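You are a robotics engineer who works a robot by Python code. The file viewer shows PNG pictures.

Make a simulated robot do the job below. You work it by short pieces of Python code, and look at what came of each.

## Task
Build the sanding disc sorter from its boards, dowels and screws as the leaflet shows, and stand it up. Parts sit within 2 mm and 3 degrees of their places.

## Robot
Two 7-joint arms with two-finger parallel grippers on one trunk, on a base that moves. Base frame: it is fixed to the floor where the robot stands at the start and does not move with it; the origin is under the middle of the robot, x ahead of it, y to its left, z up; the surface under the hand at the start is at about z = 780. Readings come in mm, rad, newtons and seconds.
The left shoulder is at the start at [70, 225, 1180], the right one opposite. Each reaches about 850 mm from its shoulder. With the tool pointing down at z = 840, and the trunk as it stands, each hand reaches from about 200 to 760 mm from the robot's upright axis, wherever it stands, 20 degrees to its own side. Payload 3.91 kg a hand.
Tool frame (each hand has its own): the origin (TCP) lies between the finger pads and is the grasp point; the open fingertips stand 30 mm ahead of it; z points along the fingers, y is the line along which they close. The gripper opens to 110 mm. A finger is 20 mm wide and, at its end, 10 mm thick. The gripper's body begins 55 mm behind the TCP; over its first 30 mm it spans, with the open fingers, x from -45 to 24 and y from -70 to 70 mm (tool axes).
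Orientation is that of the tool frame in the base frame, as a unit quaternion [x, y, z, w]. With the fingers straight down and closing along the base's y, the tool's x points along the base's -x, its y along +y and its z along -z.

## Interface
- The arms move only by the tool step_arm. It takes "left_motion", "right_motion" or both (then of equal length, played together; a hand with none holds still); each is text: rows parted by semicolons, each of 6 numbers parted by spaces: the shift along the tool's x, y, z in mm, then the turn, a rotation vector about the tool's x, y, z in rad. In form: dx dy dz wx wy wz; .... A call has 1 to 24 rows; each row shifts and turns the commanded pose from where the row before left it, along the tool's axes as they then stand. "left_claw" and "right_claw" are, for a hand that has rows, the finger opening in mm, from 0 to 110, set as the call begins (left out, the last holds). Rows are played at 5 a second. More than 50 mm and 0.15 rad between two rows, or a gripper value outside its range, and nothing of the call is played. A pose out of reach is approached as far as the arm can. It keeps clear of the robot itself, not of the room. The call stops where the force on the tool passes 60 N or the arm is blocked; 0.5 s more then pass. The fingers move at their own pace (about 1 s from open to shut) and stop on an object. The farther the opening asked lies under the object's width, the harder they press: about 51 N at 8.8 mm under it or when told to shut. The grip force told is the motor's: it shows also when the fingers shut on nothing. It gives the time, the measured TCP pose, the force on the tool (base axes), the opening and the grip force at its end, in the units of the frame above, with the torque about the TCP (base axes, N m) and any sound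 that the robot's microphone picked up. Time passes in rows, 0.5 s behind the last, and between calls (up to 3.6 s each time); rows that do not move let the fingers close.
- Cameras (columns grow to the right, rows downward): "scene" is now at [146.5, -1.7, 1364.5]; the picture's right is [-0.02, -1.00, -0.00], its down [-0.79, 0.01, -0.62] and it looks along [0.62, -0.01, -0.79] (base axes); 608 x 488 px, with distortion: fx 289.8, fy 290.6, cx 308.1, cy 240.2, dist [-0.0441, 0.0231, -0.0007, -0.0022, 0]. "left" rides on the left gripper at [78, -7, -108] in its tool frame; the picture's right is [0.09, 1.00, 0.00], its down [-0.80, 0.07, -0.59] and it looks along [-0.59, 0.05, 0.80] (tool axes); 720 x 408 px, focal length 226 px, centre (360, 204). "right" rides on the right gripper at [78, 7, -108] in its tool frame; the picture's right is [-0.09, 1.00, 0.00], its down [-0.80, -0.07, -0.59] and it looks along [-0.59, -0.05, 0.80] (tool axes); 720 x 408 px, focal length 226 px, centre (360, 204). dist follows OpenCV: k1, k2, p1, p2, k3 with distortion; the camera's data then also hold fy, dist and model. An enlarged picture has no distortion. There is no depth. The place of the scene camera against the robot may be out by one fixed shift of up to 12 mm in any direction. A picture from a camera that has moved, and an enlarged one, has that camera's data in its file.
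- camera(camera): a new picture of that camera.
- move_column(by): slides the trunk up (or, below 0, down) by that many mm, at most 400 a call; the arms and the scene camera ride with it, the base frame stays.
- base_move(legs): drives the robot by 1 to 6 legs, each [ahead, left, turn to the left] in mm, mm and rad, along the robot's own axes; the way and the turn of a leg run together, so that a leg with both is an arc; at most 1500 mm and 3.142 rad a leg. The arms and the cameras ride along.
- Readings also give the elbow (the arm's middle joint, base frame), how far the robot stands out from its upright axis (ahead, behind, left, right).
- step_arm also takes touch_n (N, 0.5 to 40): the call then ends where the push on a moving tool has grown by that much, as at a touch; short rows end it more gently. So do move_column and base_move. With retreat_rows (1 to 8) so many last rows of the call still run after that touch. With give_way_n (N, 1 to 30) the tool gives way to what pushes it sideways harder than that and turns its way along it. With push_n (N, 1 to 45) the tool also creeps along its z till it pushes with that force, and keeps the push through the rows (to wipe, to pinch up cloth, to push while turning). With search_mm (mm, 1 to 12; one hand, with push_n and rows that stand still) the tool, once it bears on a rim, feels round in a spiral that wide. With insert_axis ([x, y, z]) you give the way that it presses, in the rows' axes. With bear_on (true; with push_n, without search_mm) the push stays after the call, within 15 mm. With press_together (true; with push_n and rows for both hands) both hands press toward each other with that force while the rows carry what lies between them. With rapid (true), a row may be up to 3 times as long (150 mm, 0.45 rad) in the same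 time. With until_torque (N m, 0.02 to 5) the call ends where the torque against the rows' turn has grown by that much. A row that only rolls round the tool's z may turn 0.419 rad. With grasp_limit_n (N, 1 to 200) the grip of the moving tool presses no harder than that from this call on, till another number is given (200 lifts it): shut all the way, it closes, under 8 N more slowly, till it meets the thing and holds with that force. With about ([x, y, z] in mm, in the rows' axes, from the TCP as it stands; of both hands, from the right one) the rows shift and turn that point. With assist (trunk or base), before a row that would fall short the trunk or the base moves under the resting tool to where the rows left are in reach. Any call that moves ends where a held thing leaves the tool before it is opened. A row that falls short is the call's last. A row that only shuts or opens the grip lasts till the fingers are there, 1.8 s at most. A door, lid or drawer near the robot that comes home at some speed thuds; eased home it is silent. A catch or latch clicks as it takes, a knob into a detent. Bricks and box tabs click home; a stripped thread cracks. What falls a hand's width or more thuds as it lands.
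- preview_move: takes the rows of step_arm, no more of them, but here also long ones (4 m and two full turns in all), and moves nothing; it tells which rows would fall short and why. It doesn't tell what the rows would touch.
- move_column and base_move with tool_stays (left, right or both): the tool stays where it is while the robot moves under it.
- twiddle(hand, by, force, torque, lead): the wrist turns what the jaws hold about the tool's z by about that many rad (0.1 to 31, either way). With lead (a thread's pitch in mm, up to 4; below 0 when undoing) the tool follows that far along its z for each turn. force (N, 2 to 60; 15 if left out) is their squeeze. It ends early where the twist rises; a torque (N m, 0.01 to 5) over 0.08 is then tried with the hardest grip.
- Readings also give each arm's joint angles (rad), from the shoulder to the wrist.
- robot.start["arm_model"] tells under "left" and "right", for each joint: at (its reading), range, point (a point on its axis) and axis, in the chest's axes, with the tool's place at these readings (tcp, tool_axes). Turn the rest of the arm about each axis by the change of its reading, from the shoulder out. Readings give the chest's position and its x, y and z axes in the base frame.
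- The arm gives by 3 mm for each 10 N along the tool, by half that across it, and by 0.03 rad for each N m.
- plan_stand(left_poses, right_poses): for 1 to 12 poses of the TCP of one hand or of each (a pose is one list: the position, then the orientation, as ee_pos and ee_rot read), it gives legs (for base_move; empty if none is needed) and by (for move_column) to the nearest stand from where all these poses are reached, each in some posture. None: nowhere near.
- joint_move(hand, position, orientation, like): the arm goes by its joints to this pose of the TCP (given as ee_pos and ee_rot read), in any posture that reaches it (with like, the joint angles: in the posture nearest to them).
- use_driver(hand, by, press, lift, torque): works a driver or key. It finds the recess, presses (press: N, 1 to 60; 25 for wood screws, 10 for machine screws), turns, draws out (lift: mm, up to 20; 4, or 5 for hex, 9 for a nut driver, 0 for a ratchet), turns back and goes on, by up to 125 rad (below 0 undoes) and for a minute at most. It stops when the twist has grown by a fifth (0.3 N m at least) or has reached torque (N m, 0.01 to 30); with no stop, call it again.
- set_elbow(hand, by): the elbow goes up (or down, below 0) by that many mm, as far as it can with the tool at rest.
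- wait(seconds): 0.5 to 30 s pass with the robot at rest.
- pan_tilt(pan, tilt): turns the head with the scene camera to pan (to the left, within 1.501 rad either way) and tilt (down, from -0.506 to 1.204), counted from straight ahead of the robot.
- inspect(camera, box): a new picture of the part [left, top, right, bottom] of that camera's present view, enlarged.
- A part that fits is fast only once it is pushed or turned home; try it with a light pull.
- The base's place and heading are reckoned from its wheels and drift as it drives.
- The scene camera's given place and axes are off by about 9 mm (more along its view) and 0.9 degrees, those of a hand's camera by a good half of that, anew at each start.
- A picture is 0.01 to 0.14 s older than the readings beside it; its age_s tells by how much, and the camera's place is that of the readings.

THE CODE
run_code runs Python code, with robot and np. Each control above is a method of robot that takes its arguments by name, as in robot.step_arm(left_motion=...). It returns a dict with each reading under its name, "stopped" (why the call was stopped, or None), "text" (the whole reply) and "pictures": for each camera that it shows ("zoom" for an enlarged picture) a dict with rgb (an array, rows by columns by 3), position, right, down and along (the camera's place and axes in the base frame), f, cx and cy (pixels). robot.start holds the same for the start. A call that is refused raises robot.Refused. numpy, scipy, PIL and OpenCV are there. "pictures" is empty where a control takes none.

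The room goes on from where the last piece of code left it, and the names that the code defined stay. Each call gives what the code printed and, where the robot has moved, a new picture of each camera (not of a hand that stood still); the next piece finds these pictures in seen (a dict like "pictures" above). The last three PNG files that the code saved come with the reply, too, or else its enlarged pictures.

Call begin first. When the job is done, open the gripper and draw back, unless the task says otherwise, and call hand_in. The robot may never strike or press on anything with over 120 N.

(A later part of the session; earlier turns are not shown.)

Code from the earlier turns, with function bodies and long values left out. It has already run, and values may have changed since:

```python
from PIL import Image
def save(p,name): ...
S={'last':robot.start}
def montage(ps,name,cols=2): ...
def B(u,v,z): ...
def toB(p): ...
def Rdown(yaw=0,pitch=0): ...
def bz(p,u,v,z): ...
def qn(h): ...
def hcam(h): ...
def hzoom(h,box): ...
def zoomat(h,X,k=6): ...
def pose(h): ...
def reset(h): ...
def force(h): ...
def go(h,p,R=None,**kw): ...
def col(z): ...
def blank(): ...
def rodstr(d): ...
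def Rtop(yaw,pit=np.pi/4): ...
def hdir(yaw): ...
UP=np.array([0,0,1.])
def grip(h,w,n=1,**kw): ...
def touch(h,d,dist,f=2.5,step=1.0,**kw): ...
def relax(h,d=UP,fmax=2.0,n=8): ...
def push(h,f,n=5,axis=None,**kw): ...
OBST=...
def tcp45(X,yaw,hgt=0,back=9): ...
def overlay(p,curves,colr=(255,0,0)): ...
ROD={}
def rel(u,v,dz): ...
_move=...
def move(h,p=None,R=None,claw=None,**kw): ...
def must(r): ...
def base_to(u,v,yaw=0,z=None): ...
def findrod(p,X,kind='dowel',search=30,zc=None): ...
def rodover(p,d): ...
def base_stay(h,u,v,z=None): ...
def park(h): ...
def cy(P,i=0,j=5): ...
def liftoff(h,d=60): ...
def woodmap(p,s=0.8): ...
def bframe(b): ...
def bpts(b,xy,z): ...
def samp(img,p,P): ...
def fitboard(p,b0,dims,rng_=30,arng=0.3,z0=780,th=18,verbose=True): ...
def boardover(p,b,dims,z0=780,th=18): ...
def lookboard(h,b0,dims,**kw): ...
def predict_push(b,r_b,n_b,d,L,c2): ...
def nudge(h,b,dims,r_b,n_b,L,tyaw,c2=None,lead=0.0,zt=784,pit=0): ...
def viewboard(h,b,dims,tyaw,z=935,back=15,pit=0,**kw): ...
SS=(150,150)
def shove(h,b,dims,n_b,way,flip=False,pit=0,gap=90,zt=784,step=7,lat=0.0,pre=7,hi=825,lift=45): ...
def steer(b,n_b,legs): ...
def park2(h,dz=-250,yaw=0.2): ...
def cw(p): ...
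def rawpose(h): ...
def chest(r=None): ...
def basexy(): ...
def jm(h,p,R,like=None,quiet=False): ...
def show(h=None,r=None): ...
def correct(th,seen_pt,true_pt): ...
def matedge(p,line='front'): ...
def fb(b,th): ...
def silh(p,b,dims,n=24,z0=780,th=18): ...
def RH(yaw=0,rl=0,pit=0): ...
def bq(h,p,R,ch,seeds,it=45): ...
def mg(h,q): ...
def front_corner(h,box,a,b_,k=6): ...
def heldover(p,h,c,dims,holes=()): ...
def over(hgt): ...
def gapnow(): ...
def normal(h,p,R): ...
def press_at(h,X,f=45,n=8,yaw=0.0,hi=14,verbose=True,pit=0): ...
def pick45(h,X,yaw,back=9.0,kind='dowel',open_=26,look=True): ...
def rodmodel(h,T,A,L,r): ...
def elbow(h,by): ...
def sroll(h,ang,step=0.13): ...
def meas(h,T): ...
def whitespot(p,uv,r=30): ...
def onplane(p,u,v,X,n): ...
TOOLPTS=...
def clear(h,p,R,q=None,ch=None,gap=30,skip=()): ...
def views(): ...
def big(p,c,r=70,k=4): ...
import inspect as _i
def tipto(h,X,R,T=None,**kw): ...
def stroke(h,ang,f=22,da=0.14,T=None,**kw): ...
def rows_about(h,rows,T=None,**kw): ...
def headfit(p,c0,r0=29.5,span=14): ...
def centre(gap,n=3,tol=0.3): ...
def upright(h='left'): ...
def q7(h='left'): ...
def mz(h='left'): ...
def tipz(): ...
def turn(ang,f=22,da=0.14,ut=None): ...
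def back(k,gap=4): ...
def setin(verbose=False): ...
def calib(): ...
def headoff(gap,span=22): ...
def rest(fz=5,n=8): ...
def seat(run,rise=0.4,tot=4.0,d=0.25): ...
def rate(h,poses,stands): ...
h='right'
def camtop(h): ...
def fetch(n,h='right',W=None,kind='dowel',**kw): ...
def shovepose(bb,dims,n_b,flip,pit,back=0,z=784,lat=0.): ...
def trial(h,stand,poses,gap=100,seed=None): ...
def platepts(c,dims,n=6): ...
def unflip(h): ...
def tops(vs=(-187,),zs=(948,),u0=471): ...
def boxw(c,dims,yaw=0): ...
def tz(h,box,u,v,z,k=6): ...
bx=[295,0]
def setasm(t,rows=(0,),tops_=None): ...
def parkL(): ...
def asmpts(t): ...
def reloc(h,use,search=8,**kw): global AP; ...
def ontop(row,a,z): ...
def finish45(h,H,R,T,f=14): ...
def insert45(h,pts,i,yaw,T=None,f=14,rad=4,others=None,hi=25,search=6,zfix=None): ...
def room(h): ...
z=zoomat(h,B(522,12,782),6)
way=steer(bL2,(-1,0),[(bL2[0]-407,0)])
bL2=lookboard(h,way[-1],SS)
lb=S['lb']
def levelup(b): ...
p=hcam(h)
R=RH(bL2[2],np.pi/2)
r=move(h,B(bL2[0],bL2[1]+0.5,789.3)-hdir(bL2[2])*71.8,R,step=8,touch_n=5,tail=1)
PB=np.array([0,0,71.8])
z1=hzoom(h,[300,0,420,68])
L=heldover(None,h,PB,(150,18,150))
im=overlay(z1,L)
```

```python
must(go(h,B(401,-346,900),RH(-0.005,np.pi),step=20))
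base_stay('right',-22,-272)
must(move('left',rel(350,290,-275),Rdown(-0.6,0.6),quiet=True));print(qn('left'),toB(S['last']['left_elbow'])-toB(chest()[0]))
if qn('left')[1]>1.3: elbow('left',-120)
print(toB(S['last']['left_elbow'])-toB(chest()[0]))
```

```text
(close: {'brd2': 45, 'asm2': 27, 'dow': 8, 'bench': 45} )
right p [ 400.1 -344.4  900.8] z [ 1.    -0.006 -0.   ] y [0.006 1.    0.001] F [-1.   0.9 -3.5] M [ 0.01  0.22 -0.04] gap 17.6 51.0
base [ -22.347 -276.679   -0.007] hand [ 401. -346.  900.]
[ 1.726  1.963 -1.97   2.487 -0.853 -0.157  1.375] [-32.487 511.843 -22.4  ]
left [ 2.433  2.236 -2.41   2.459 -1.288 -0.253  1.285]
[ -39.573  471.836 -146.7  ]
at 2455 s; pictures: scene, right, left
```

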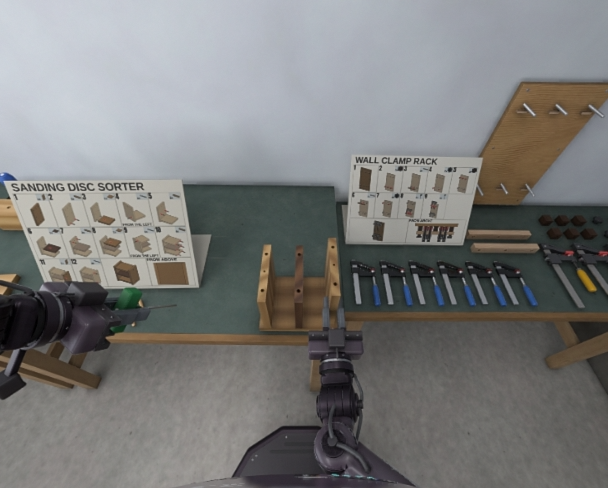

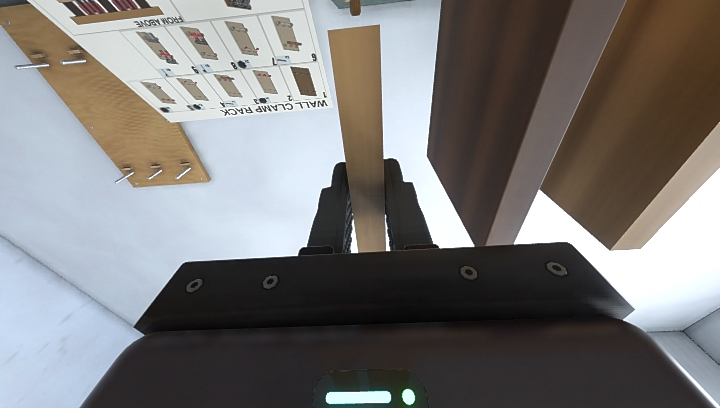

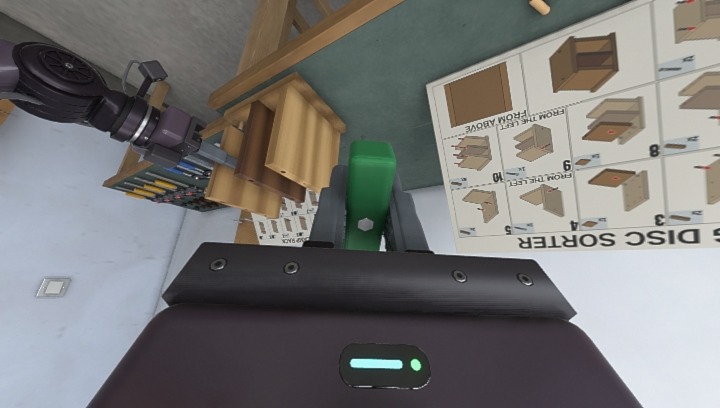

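```python
elbow('left',135);print(toB(S['last']['left_elbow'])-toB(chest()[0]))
must(move('left',rel(440,260,-275),Rdown(-0.6,0.6),quiet=True));print(qn('left'),toB(S['last']['left_elbow'])-toB(chest()[0]))
if qn('left')[1]<1.55:
    must(move('left',rel(500,150,-240),Rdown(-0.9,0.45),quiet=True));print(qn('left'))
    must(move('left',B(470,-230,1115),Rdown(-1.3,0.1),quiet=True));print(qn('left'))
    must(go('left',B(470,-340,1115),Rdown(-np.pi/2,0.0)));print(qn('left'))
    T=tops((-268,-346),(948,975),472.5)
```

```text
left [ 1.642  1.948 -1.923  2.482 -0.806 -0.157  1.372]
[-26.131 514.149 -11.6  ]
[ 1.651  1.541 -1.88   2.267 -0.785 -0.18   1.578] [ 92.568 521.537  -0.3  ]
[ 1.716  0.99  -1.749  1.998 -1.035 -0.005  1.682]
[ 1.911  0.384 -1.874  1.676 -1.26   0.293  1.581]
left p [ 469.7 -339.1 1115.1] z [-0.003  0.003 -1.   ] y [ 1.     0.001 -0.003] F [ 0.4 -0.6 -0.8] M [-0.01  0.01  0.  ] gap 21.2 50.8
[ 1.974 -0.07  -1.974  1.339 -1.243  0.489  1.408]
  top [ 472.765 -269.302  947.98    -0.009] [4.17, 4.26]
  top [ 474.375 -347.958  974.946   -0.004] [3.86, 3.86]
at 2464 s; pictures: scene, right, left, 2890_zoom.png, 2891_zoom.png
```

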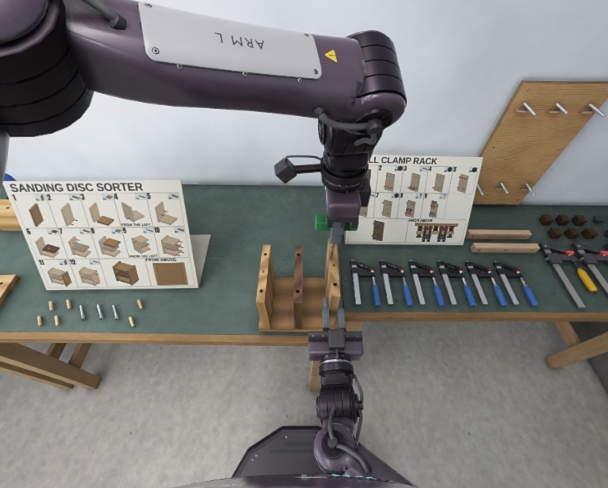

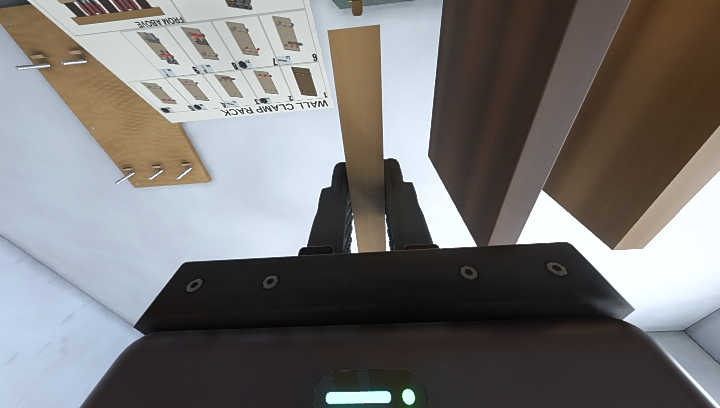

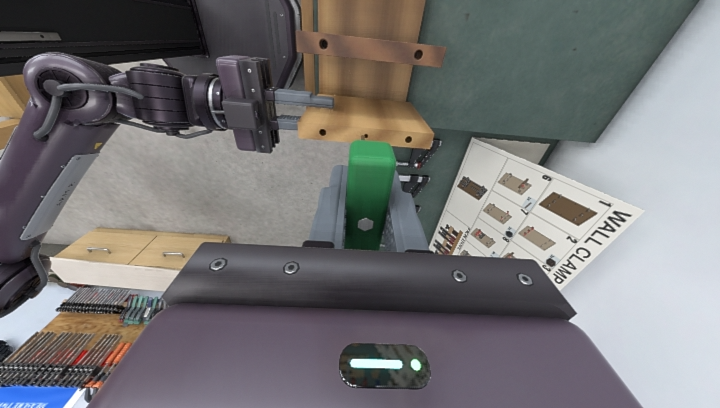

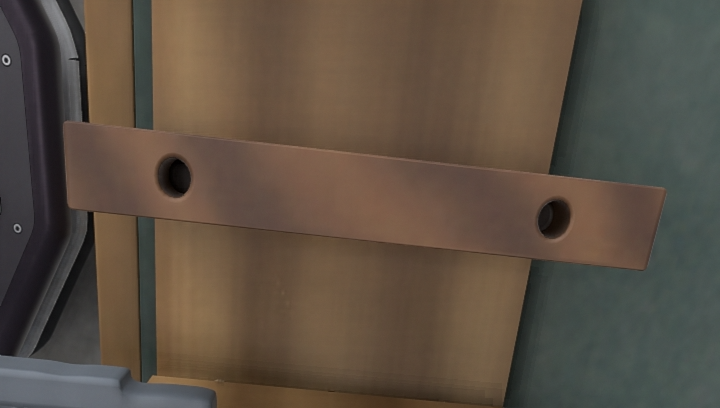

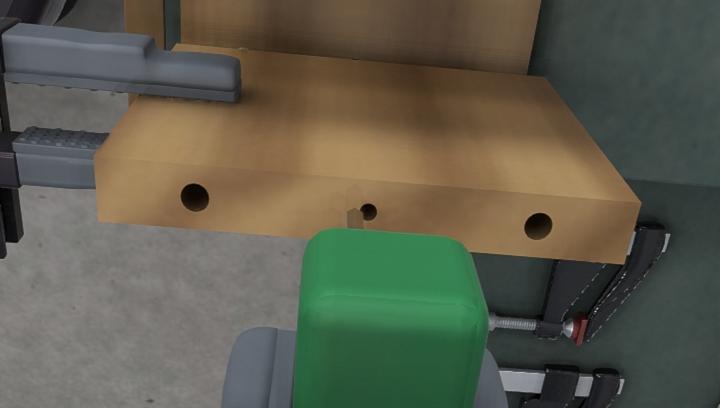

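```python
reset('right');p,R=pose('right')
move('right',p+B(-2.2,0.6,-5.5),RH(-0.009,np.pi),contact=True,step=3,tail=2)
T=tops((-269,-347),(948,969.5),472.5);t0,t1=T
L=boxw((t0[0],t0[1],873),(150,18,150),t0[3])+boxw((t0[0],t0[1],789),(150,200,18),t0[3])+boxw((t1[0],t1[1],t1[2]-75),(150,18,150),t1[3])
z1=hzoom('left',[290,75,440,160]);z0=hzoom('left',[290,10,450,100]);z2=hzoom('right',[295,0,415,68])
montage([overlay(z0,L),overlay(z1,L),z2],'m.png');blank()
```

```text
right p [ 399.7 -345.3  893.3] z [ 1.    -0.006 -0.   ] y [0.006 1.    0.001] F [-0.4 -0.1 -1.9] M [-0.    0.23  0.02] gap 17.6 51.2
  top [ 472.793 -269.251  947.955   -0.009] [4.17, 4.26]
  top [ 472.228 -345.411  969.444   -0.004] [3.85, 3.85]
at 2465 s; pictures: scene, right, m.png, n.png
```

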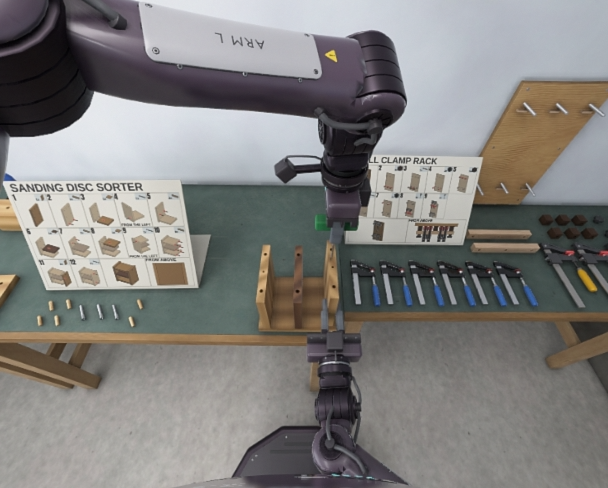

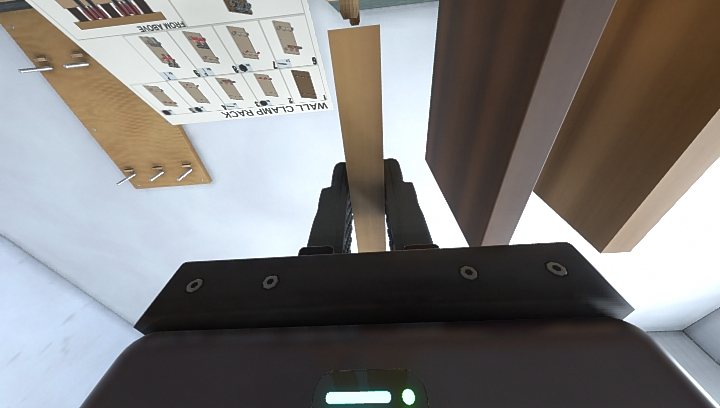

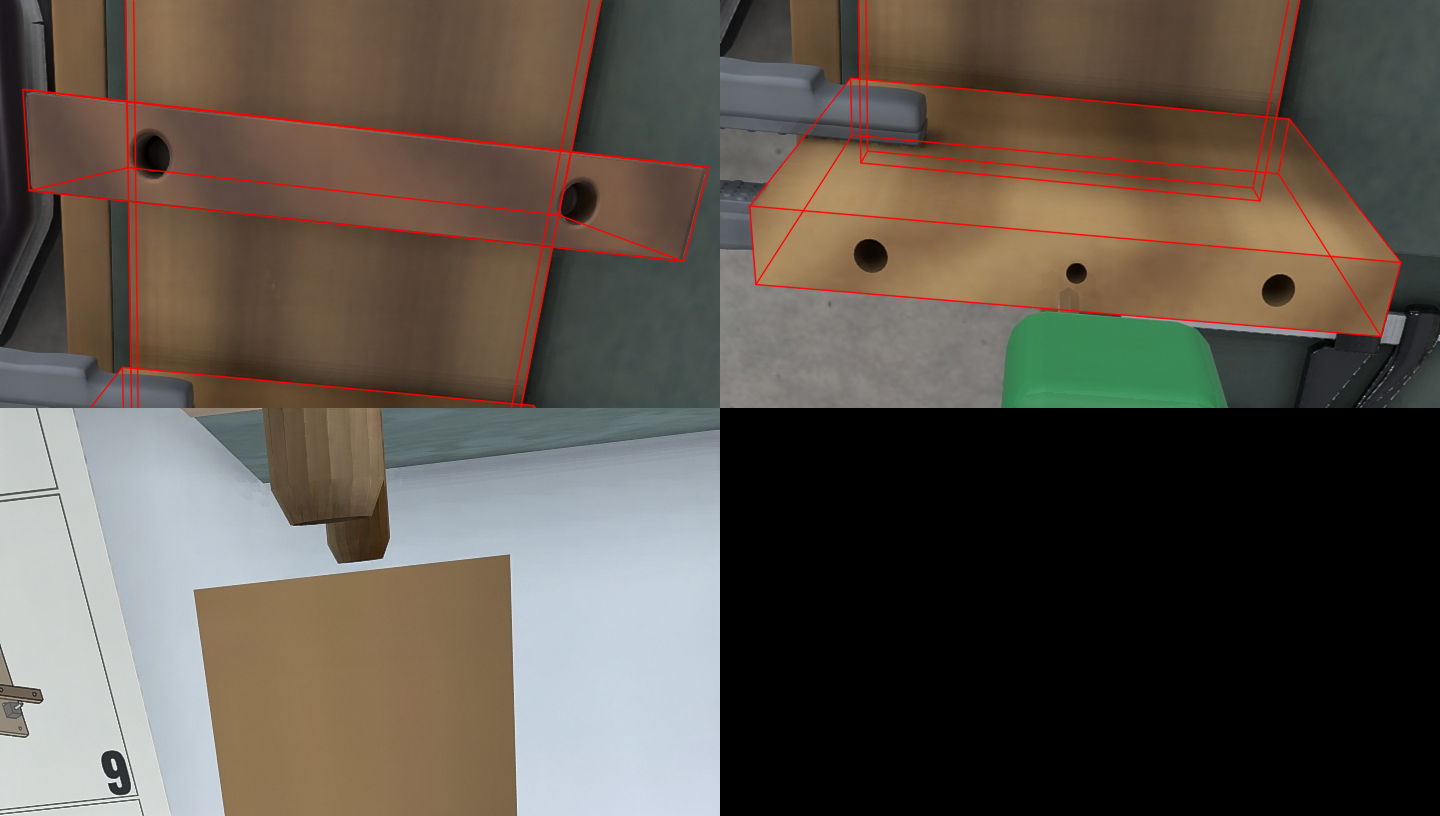

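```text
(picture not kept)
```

```python
a=tz(h,bx,331,113,71.8-48);b_=tz(h,bx,360,153,71.8+48);print(a,b_)
for k in range(3):
    dv=(t0[1]-78)-t1[1];du=(t0[0]+78*t0[3])-t1[0];print('need',round(du,2),round(dv,2))
    if abs(dv)<0.45 and abs(du)<0.45: break
    p,R=pose(h);dy=np.clip(t0[3]-t1[3],-0.005,0.005) if k==0 else 0
    rows_about(h,[[*(R.T@B(du,dv,0)*0.9),*(R.T@UP*dy)],[0]*6,[0]*6],T=PB)
    t0,t1=tops((-269,-347),(948,969.5),472.5)
z2=hzoom('right',[295,0,415,68])
r=touch(h,-UP,12,f=8,step=0.7);print(r['stopped']);show(h)
z3=hzoom('right',[295,0,415,68])
montage([z2,z3],'m.png',2);blank()
```

```text
[78.249 -1.701 23.8  ] [ 78.262  -2.127 119.8  ]
need -0.18 -1.84
  top [ 472.77  -269.324  947.954   -0.009] [4.17, 4.25]
  top [ 472.281 -347.579  969.433   -0.013] [3.85, 3.85]
need -0.25 0.26
stopped in row 16 (right hand): the force on the tool changed by as much as was asked; the commanded pose now lies on the row's line, as far along as the tool got
right p [ 397.8 -346.4  886.2] z [ 1.    -0.012  0.007] y [ 0.012  1.    -0.001] F [ 1.1 -0.4 -0.5] M [-0.06  0.03  0.23] gap 17.6 51.2
at 2469 s; pictures: scene, right, m.png, n.png
```

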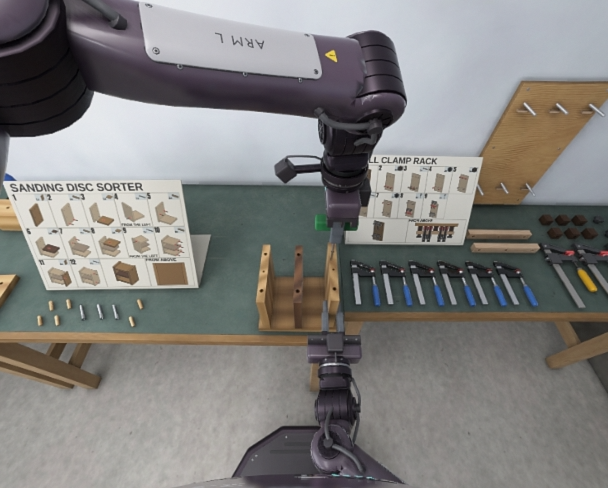

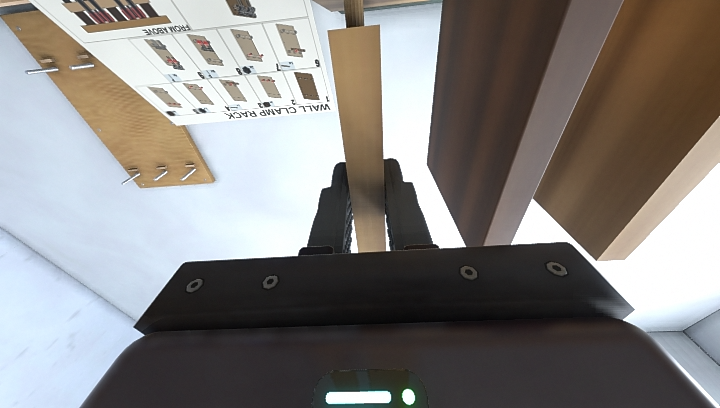

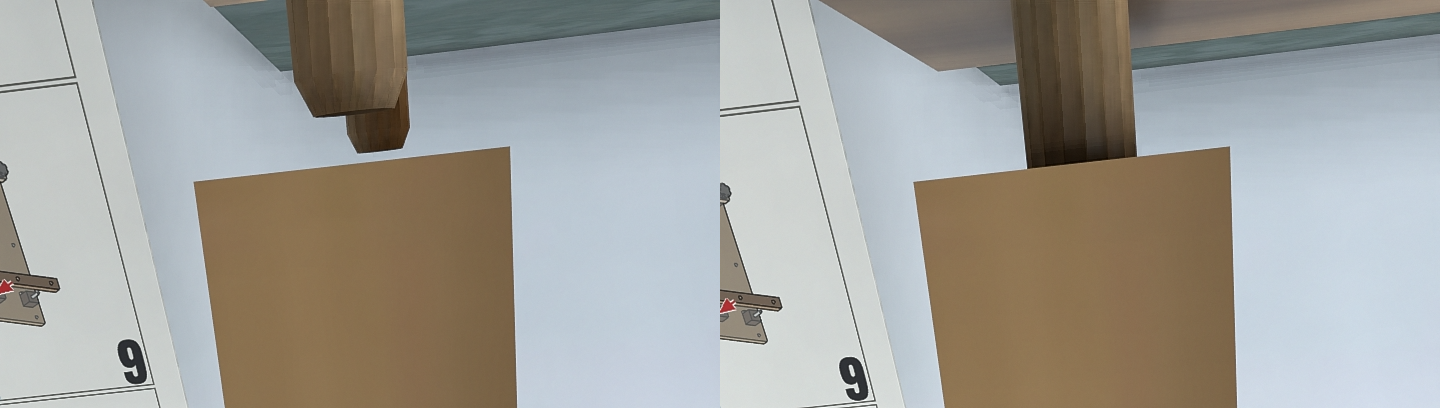

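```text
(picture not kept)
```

```python
push(h,12,6,axis=[1,0,0]);show(h)
relax(h,fmax=1.0)
grip(h,44,2);show(h)
t0,t1=tops((-269,-347),(948,rawpose(h)[0][2]+75),472.5)
TOOLPTS['right']=np.zeros((0,3));del OBST['dow']
must(move('left',B(470,-230,1115),Rdown(-1.3,0.1),quiet=True))
must(move('left',rel(490,200,-250),Rdown(-0.8,0.45),quiet=True));print(qn('left'))
base_stay('right',-90,-235)
must(move(h,pose(h)[0]+B(-60,0,5),contact=True,step=15,quiet=True));reset(h)
AP=asmpts(np.array([t0[0]-78*t0[3],t0[1]+78,948,t0[3]]));setasm(toB((AP[8]+AP[9])/2),(0,1,2),{2:960})
must(move(h,B(345,-347,1020),Rdown(0.3,1.0),claw=0,quiet=True));print(qn(h))
must(go(h,B(440,-347,1040),Rdown(0.5,0.0)));print(qn(h))
base_stay(h,-30,-210)
reloc(h,[9,11])
```

```text
right p [ 398.6 -346.3  884.4] z [ 1.    -0.01   0.015] y [0.01  1.    0.002] F [-1.9  0.4  9.8] M [-0.05 -0.03 -0.18] gap 17.6 50.9
right p [ 398.3 -345.7  886.9] z [ 1.    -0.012 -0.002] y [0.012 1.    0.001] F [-0.8 -0.2 -0.1] M [-0.03 -0.03 -0.02] gap 43.6 0.1
  top [ 473.11  -269.231  947.938   -0.012] [4.16, 4.25]
  top [ 471.897 -346.994  961.707   -0.012] [3.83, 3.83]
[ 1.874  1.126 -1.981  2.056 -0.937 -0.003  1.693]
base [ -85.362 -231.914    0.008] hand [ 398. -344.  886.]
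[-0.232  0.78  -0.634  2.32   0.3   -0.791  0.478]
right p [ 439.8 -346.7 1040.1] z [-0.002 -0.001 -1.   ] y [-0.478  0.878  0.   ] F [ 0.2  0.4 -0.7] M [ 0.02 -0.01 -0.02] gap 0.0 39.7
[ 1.749  0.429 -1.948  1.494 -1.281  0.183  2.138]
base [ -31.364 -212.431   -0.001] hand [ 440. -346. 1041.]
  holes [0, 1] shift [-1.11  0.24 -0.31] yaw -0.0009 rms 0.26 r [3.86, 4.25]
  work at [ 472.  -269.   797.7] yaw -0.0126
at 2490 s; pictures: scene, right, left, 2910_zoom.png, 2911_zoom.png, 2925_zoom.png
```

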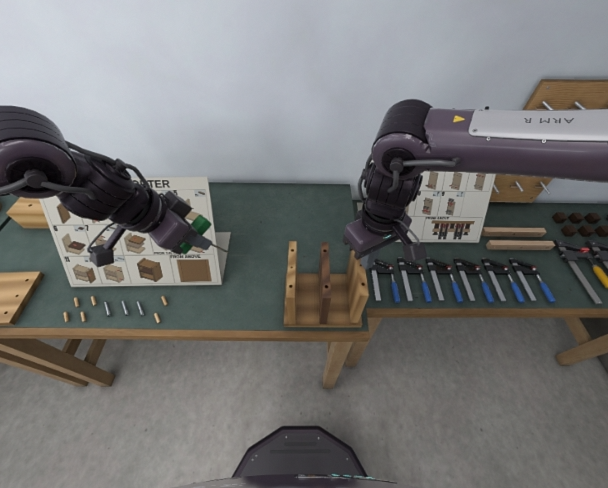

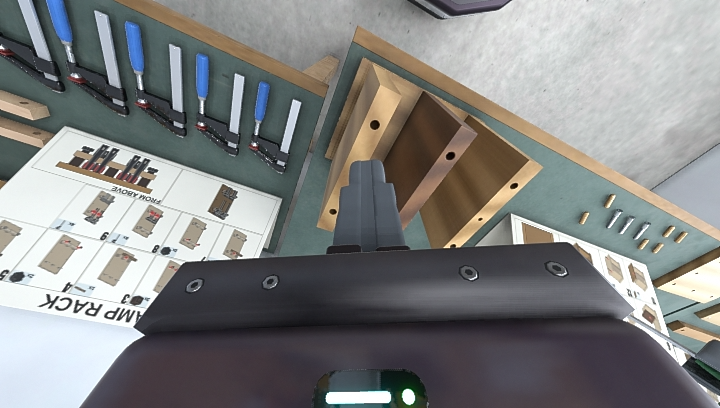

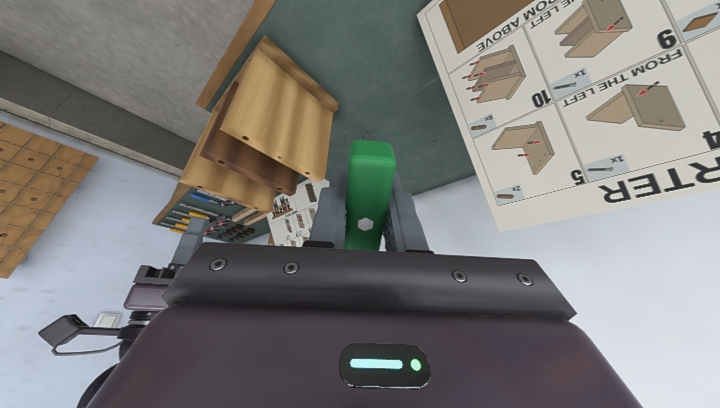

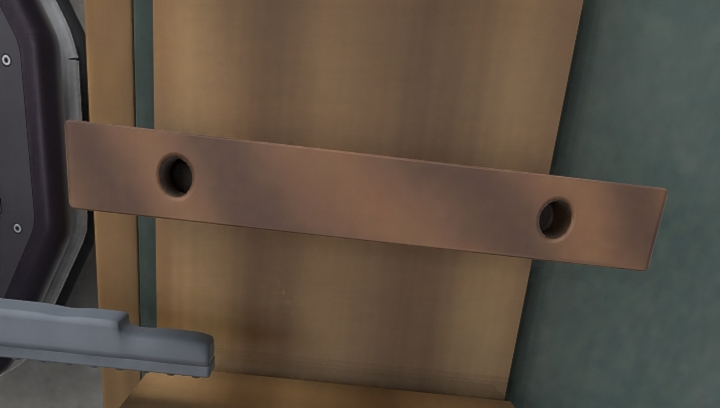

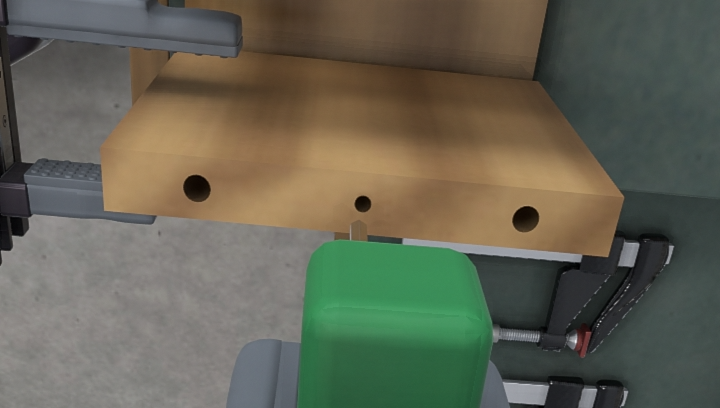

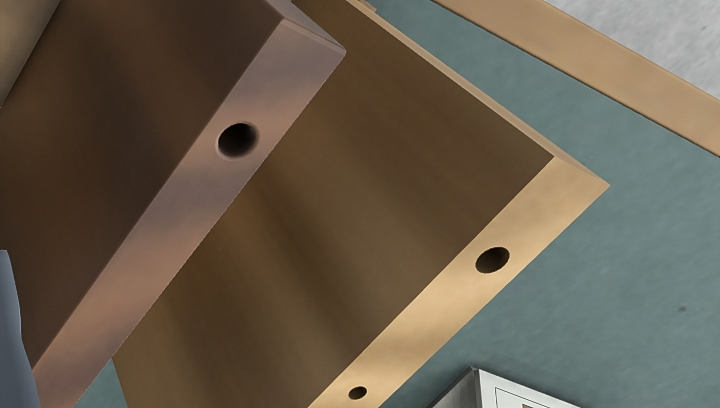

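```python
z=press_at(h,ontop(2,0,961),f=45,yaw=0.3);setasm(toB((AP[8]+AP[9])/2),(0,1,2))
for k in range(4):
    z1=press_at(h,ontop(2,50,z+1.5),f=56,yaw=0.3)
    z2=press_at(h,ontop(2,-50,z+1.5),f=56,yaw=0.3);z=max(z1,z2)
    reloc(h,[9,11],dz_sd=0.3)
    if z<948: break
blank()
```

```text
pressed at [ 471. -347.] top 960.6 -> 954.3 [-6.6 -3.8 43.5]
  pressed at [ 521. -348.] top 951.5 -> 950.7 [-3.2 -5.9 55.2]
  pressed at [ 421. -346.] top 951.0 -> 949.7 [-11.3  -5.8  54. ]
  holes [0, 1] shift [ 0.14 -1.29 -0.12] yaw -0.0011 rms 0.32 r [3.87, 4.18]
  work at [ 472.1 -270.4  797.6] yaw -0.0137
  pressed at [ 521. -349.] top 950.9 -> 949.7 [-1.3 -5.1 55.6]
  pressed at [ 421. -348.] top 950.0 -> 949.8 [-10.3  -7.6  55.1]
  holes [0, 1] shift [-0.73  0.62 -0.07] yaw 0.0017 rms 0.17 r [3.88, 4.2]
  work at [ 471.4 -269.7  797.5] yaw -0.0119
  pressed at [ 520. -348.] top 949.8 -> 948.9 [-3.8 -6.  55.2]
  pressed at [ 420. -347.] top 950.0 -> 947.9 [-9.9 -5.3 55. ]
  holes [0, 1] shift [0.23 0.9  0.12] yaw 0.0005 rms 0.33 r [3.89, 4.23]
  work at [ 471.7 -268.7  797.6] yaw -0.0114
  pressed at [ 521. -347.] top 948.2 -> 947.8 [-5.2 -3.4 54.3]
  pressed at [ 421. -346.] top 948.0 -> 947.5 [-8.6 -5.5 53.7]
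  holes [0, 1] shift [0.09 0.14 0.1 ] yaw -0.0012 rms 0.26 r [3.89, 4.2]
  work at [ 471.7 -268.7  797.7] yaw -0.0127
at 2585 s; pictures: scene, right, n.png
```

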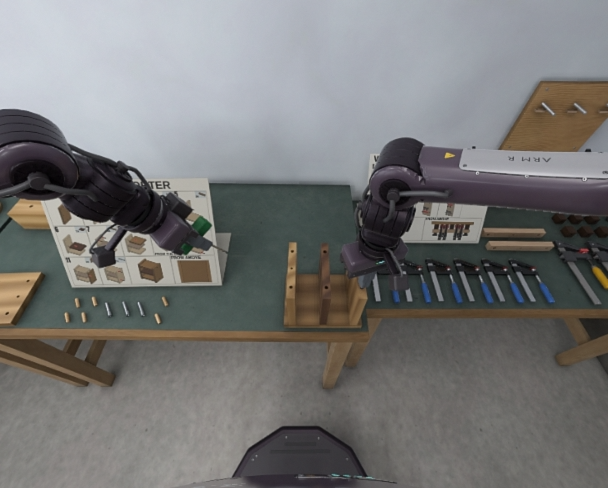

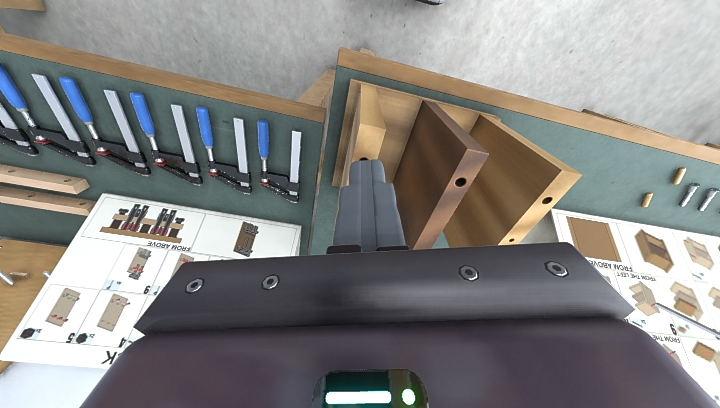

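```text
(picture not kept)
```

```python
z1=press_at(h,ontop(2,52,949),f=56,yaw=0.3)
z2=press_at(h,ontop(2,-50,949),f=56,yaw=0.3)
reloc(h,[9,11],dz_sd=0.3)
must(move(h,pose(h)[0]+UP*25,claw=44,quiet=True))
base_stay(h,-110,-170)
must(move(h,B(345,-270,1020),Rdown(0.2,0.9),quiet=True));print(qn(h))
c=toB((AP[1]+AP[6])/2);d=toB(AP[1]-AP[6]);ya=np.arctan2(d[1],d[0])
must(move(h,B(325,c[1],960),RH(ya,np.pi,0.1),quiet=True));print(qn(h))
must(go(h,B(330,c[1]-142*ya,873),RH(ya,np.pi)));print(qn(h))
ims=[zoomat(h,AP[i]+B(-27,0,0),5) for i in (5,6,7)]
montage(ims,'m.png');blank()
```

```text
pressed at [ 523. -347.] top 946.7 -> 946.4 [-6.3 -5.3 55.3]
  pressed at [ 421. -346.] top 947.6 -> 947.2 [-7.3 -7.1 55.5]
  holes [0, 1] shift [ 1.06 -1.25 -0.27] yaw 0.0004 rms 0.69 r [3.86, 4.18]
  work at [ 472.8 -269.9  797.5] yaw -0.0123
base [-109.675 -167.913   -0.004] hand [ 418. -347. 1023.]
[ 1.648  0.785 -2.286  2.25  -0.225 -1.079  2.155]
[-0.113  0.469 -1.089  1.812  1.115 -0.096  0.253]
right p [ 330.5 -268.5  872.5] z [ 1.    -0.013  0.001] y [0.013 1.    0.   ] F [-0.4 -0.4  0.1] M [-0.02 -0.    0.01] gap 44.2 0.0
[-0.075  0.293 -1.07   1.328  1.129  0.182  0.515]
at 2618 s; pictures: scene, right, left, m.png, n.png
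```

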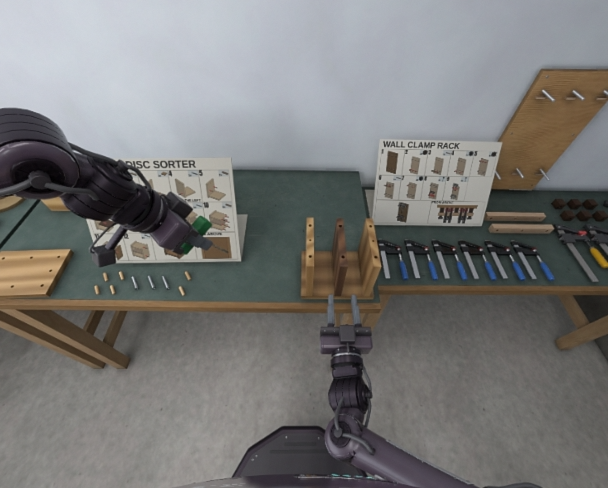

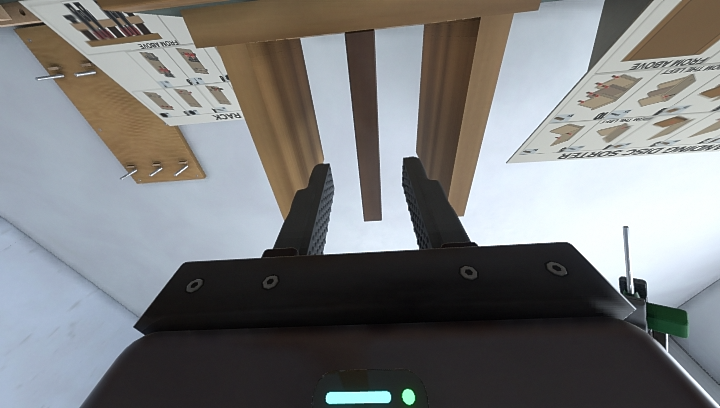

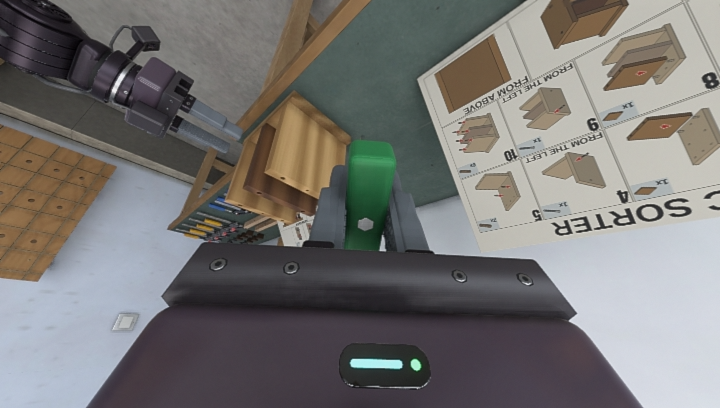

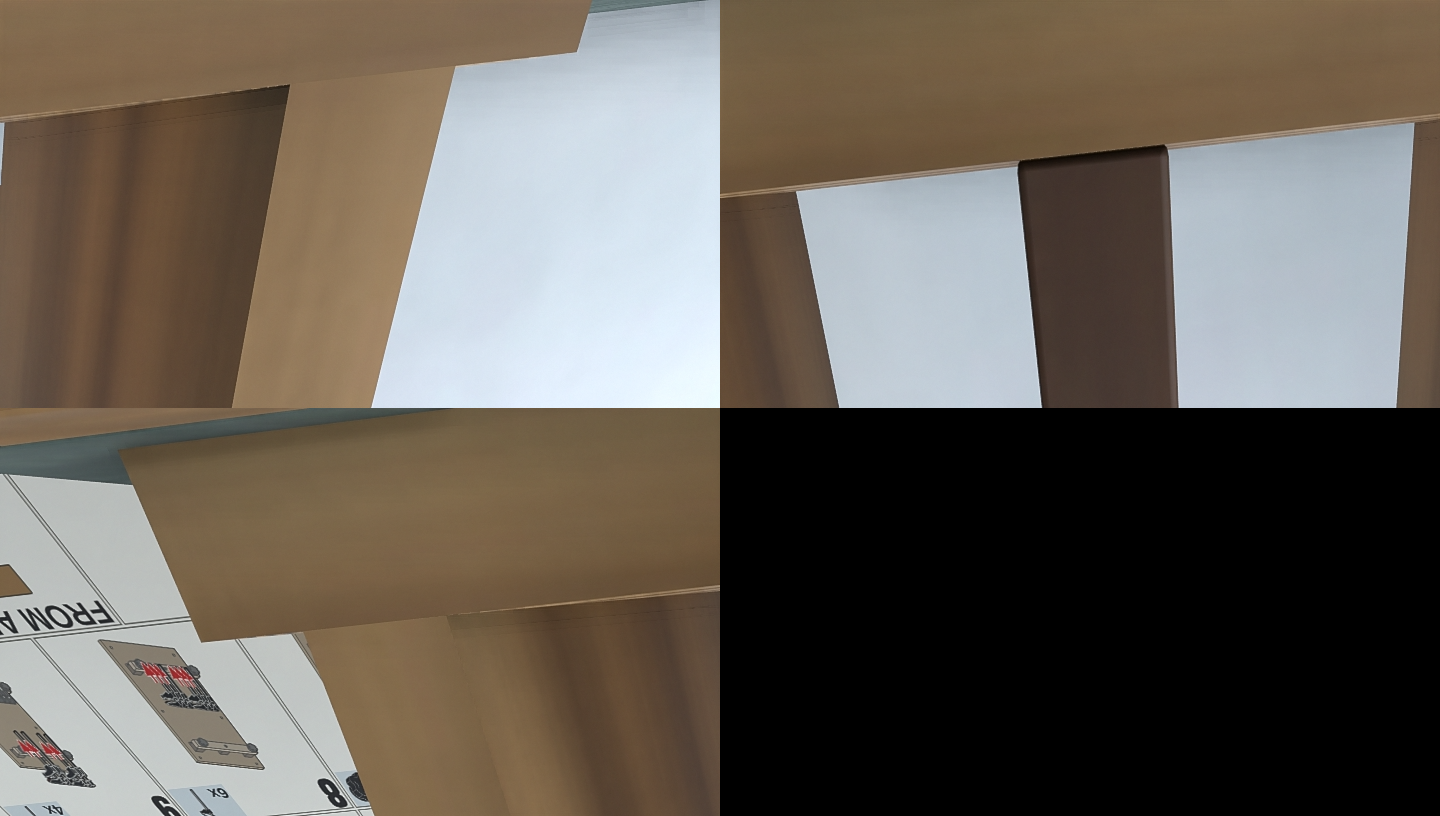

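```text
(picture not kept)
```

```python
def parkL():
    must(move('left',rel(430,270,-275),Rdown(-0.6,0.6),quiet=True))
    must(move('left',rel(350,300,-275),Rdown(-0.6,0.6),quiet=True))
    must(move('left',rel(290,480,-280),Rdown(0.1,0.6),quiet=True));print('left parked',qn('left'))
def unparkL():
    must(move('left',rel(350,290,-275),Rdown(-0.6,0.6),quiet=True))
    dz=S['last']['left_elbow'][2]-chest()[0][2]
    if qn('left')[1]>1.57 and abs(dz+8)>18: elbow('left',float(-8-dz))
    must(move('left',rel(440,260,-275),Rdown(-0.6,0.6),quiet=True))
    must(move('left',rel(500,150,-240),Rdown(-0.9,0.45),quiet=True));print('left out',qn('left'))
parkL()
p=hzoom(h,[300,0,420,68]);print(tz(h,[300,0],0,0,1))
L=heldover(None,h,pose(h)[1].T@(B(c[0],c[1],873)-pose(h)[0]),(150,18,150));im=overlay(p,L)
SKIP={'green','brd1','brd2','brd3'}
R=RH(ya,np.pi);G=B(c[0],c[1],873)-hdir(ya)*30
print(clear(h,G,R,gap=44,skip=SKIP))
r=move(h,G,R,step=10,touch_n=5,tail=1);print(r['stopped'])
Image.fromarray(im).save('m.png')
```

```text
left parked [ 1.789  2.452 -1.894  2.325 -0.942 -0.206  1.429]
[ 83.49  -16.806   1.   ]
{'bench': 18, 'asm2': 46}
right p [ 444.1 -271.4  874.1] z [ 1.    -0.01   0.003] y [0.01 1.   0.  ] F [-0.6 -0.3  0.5] M [ 0.03 -0.04  0.  ] gap 44.2 0.0
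None
at 2627 s; pictures: scene, right, left, m.png
```

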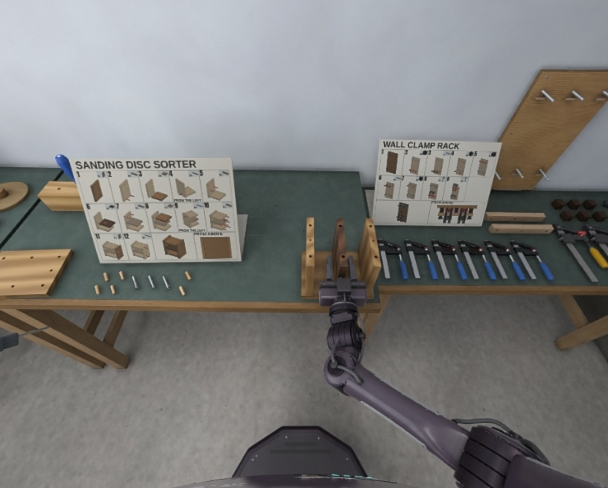

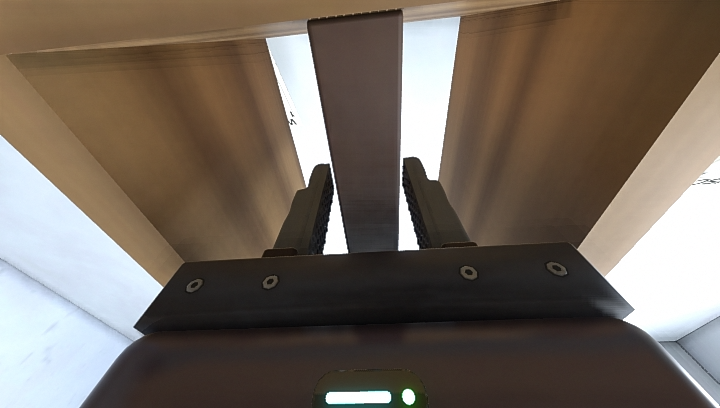

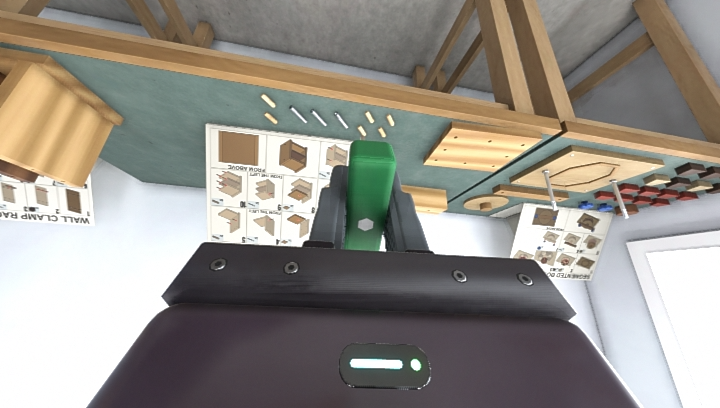

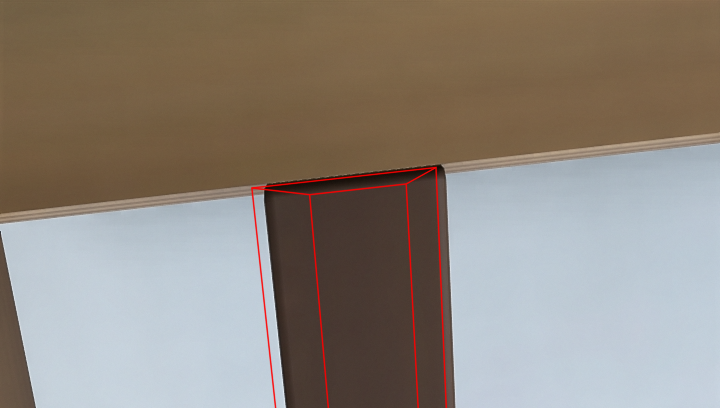

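```python
move(h,pose(h)[0]+R[:,1]*1.2,contact=True,quiet=True)
grip(h,0,6);show(h)
for k in list(OBST):
    if k.startswith(('brd','asm')): del OBST[k]
SKIP={'green'}
PE=np.array([0,0,29.5])
TOOLPTS['right']=np.array([[x,y,z] for x in (-75,0,93) for y in (-100,-50,0,50,100) for z in (-45,30,105)],float)
_move(h,pose(h)[0]+UP*25,contact=True,step=4,tail=3)
z1=hcam(h)
must(move(h,B(442,-200,940),RH(0,np.pi),step=15,tail=1))
base_stay(h,-70,-110);print(qn(h))
```

```text
right p [ 443.3 -270.2  873.1] z [ 1.    -0.012  0.009] y [ 0.012  1.    -0.   ] F [ 0.4 -1.5  6. ] M [0.   0.97 0.78] gap 17.7 51.3
right p [ 444.6 -269.3  898.3] z [ 1.    -0.01  -0.001] y [ 0.01  1.   -0.  ] F [  1.    0.6 -11.9] M [0.04 0.35 0.01] gap 17.7 50.5
right p [ 439.7 -200.1  939.4] z [ 1.     0.001 -0.003] y [-0.001  1.     0.003] F [  0.3   0.2 -12.3] M [-0.04  0.32  0.01] gap 17.7 51.3
base [ -72.443 -112.158   -0.002] hand [ 441. -202.  940.]
[ 0.056  0.34  -1.042  1.497  1.023 -0.012  0.405]
at 2637 s; pictures: scene, right, left
```

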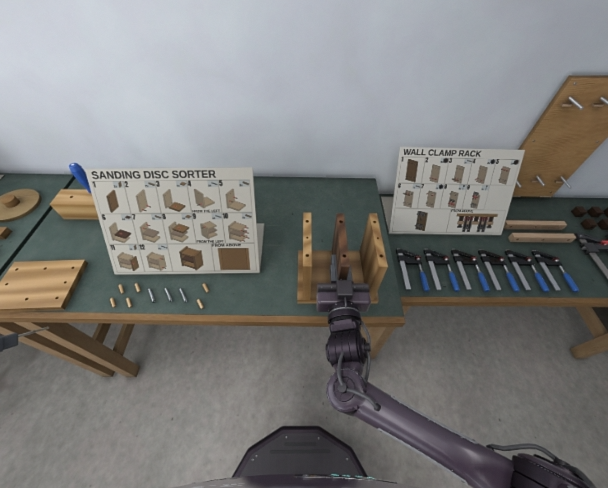

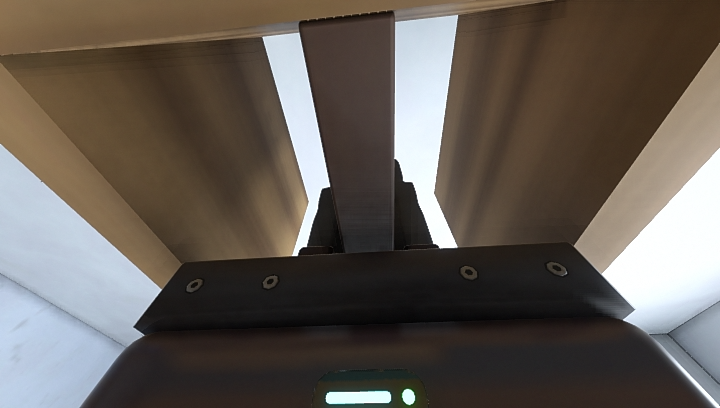

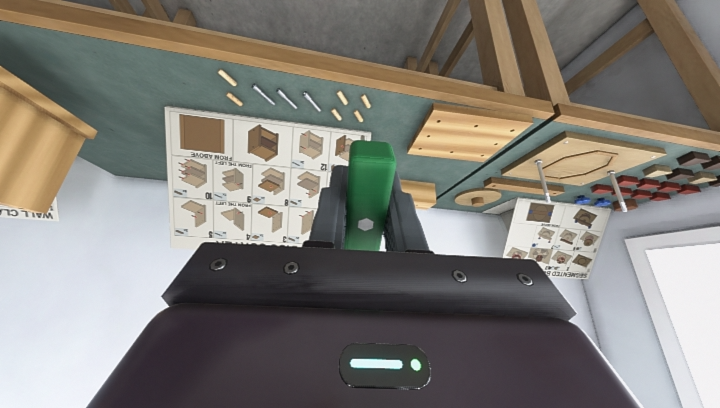

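```python
sroll(h,-np.pi);show(h);print(qn(h))
must(move(h,B(442,-195,868),RH(0,0),step=15,tail=1))
r=touch(h,-UP,18,f=6,step=0.8);print(r['stopped']);show(h)
for k in range(6):
    if force(h)[2]>-1.5: break
    _move(h,pose(h)[0]-UP*0.8,contact=True,tail=2)
```

```text
right p [ 441.3 -199.9  939.3] z [ 1.    -0.    -0.003] y [-0.    -1.     0.002] F [  0.6  -0.4 -12.5] M [ 0.04  0.33 -0.02] gap 17.7 50.8
[ 0.342  0.428 -1.475  1.429  1.288 -0.274 -2.55 ]
  (close: {'bench': 13} )
right p [ 439.  -194.3  869. ] z [ 1.    -0.    -0.003] y [-0.    -1.    -0.001] F [ -0.6   0.2 -11.6] M [ 0.05  0.34 -0.02] gap 17.7 51.0
stopped in row 21 (right hand): the force on the tool changed by as much as was asked; the commanded pose now lies on the row's line, as far along as the tool got
right p [ 441.9 -195.6  853.6] z [ 1.    -0.002 -0.006] y [-0.002 -1.     0.001] F [-0.1 -0.  -5.4] M [-0.06  0.6  -0.03] gap 17.7 50.7
right p [ 442.  -195.5  853.6] z [ 1.    -0.    -0.005] y [-0.    -1.     0.002] F [ 1.5  0.1 -2.4] M [-0.07  0.72  0.03] gap 17.7 50.7
right p [ 442.1 -195.5  853.5] z [ 1.    -0.    -0.005] y [-0.    -1.     0.002] F [ 3.3 -0.4 -0.9] M [0.   0.69 0.  ] gap 17.7 51.3
at 2650 s; pictures: scene, right
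```

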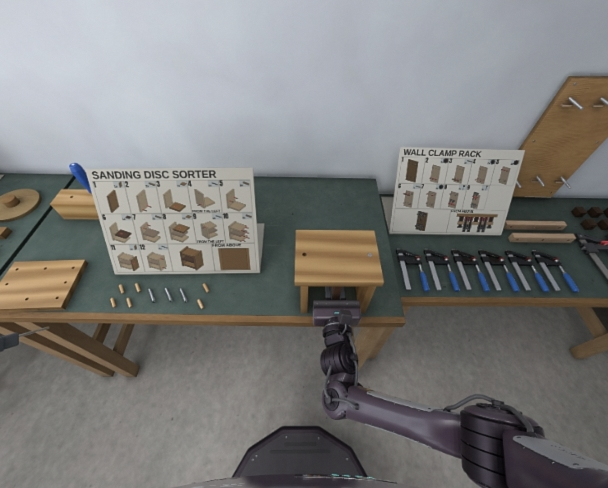

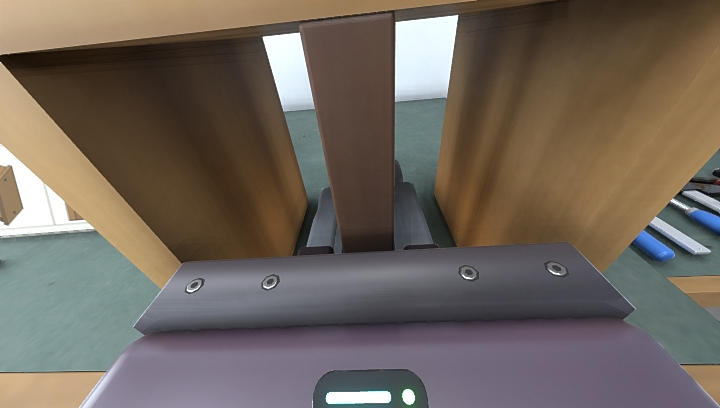

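```python
grip(h,26,2);grip(h,44,2);show(h);TOOLPTS['right']=np.zeros((0,3))
EC=np.array([471.5,-195.5,0.0])
must(move(h,pose(h)[0]+B(-100,0,3),contact=True,step=15,quiet=True));reset(h)
def setE(c): OBST['box']=((c[0]-75,c[1]-100,780),(c[0]+75,c[1]+100,948))
setE(EC);print(qn(h))
must(move(h,B(340,-100,960),Rtop(0.3,1.2),quiet=True));print(qn(h))
must(move(h,B(385,-20,1000),Rtop(0.55),quiet=True));print(qn(h))
base_stay(h,-40,30)
X=ROD['s1']['X'];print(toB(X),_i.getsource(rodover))
must(go(h,tcp45(X,0.6,45,13),Rtop(0.6),claw=44,quiet=True))
p=zoomat(h,X,4);d=findrod(p,X,'screw',search=16);print(rodstr(d));save(p,'m.png')
```

```text
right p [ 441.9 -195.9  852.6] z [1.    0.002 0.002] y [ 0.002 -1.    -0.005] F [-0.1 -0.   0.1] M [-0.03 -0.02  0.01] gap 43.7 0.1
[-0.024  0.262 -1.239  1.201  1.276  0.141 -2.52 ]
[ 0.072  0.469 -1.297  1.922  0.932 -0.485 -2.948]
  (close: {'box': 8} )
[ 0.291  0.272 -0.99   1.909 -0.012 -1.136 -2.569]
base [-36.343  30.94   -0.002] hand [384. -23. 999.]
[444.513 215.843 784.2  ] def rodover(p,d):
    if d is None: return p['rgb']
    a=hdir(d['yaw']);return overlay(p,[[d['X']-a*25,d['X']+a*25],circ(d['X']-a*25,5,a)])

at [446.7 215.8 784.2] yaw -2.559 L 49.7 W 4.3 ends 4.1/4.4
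at 2665 s; pictures: scene, right, left, m.png
```

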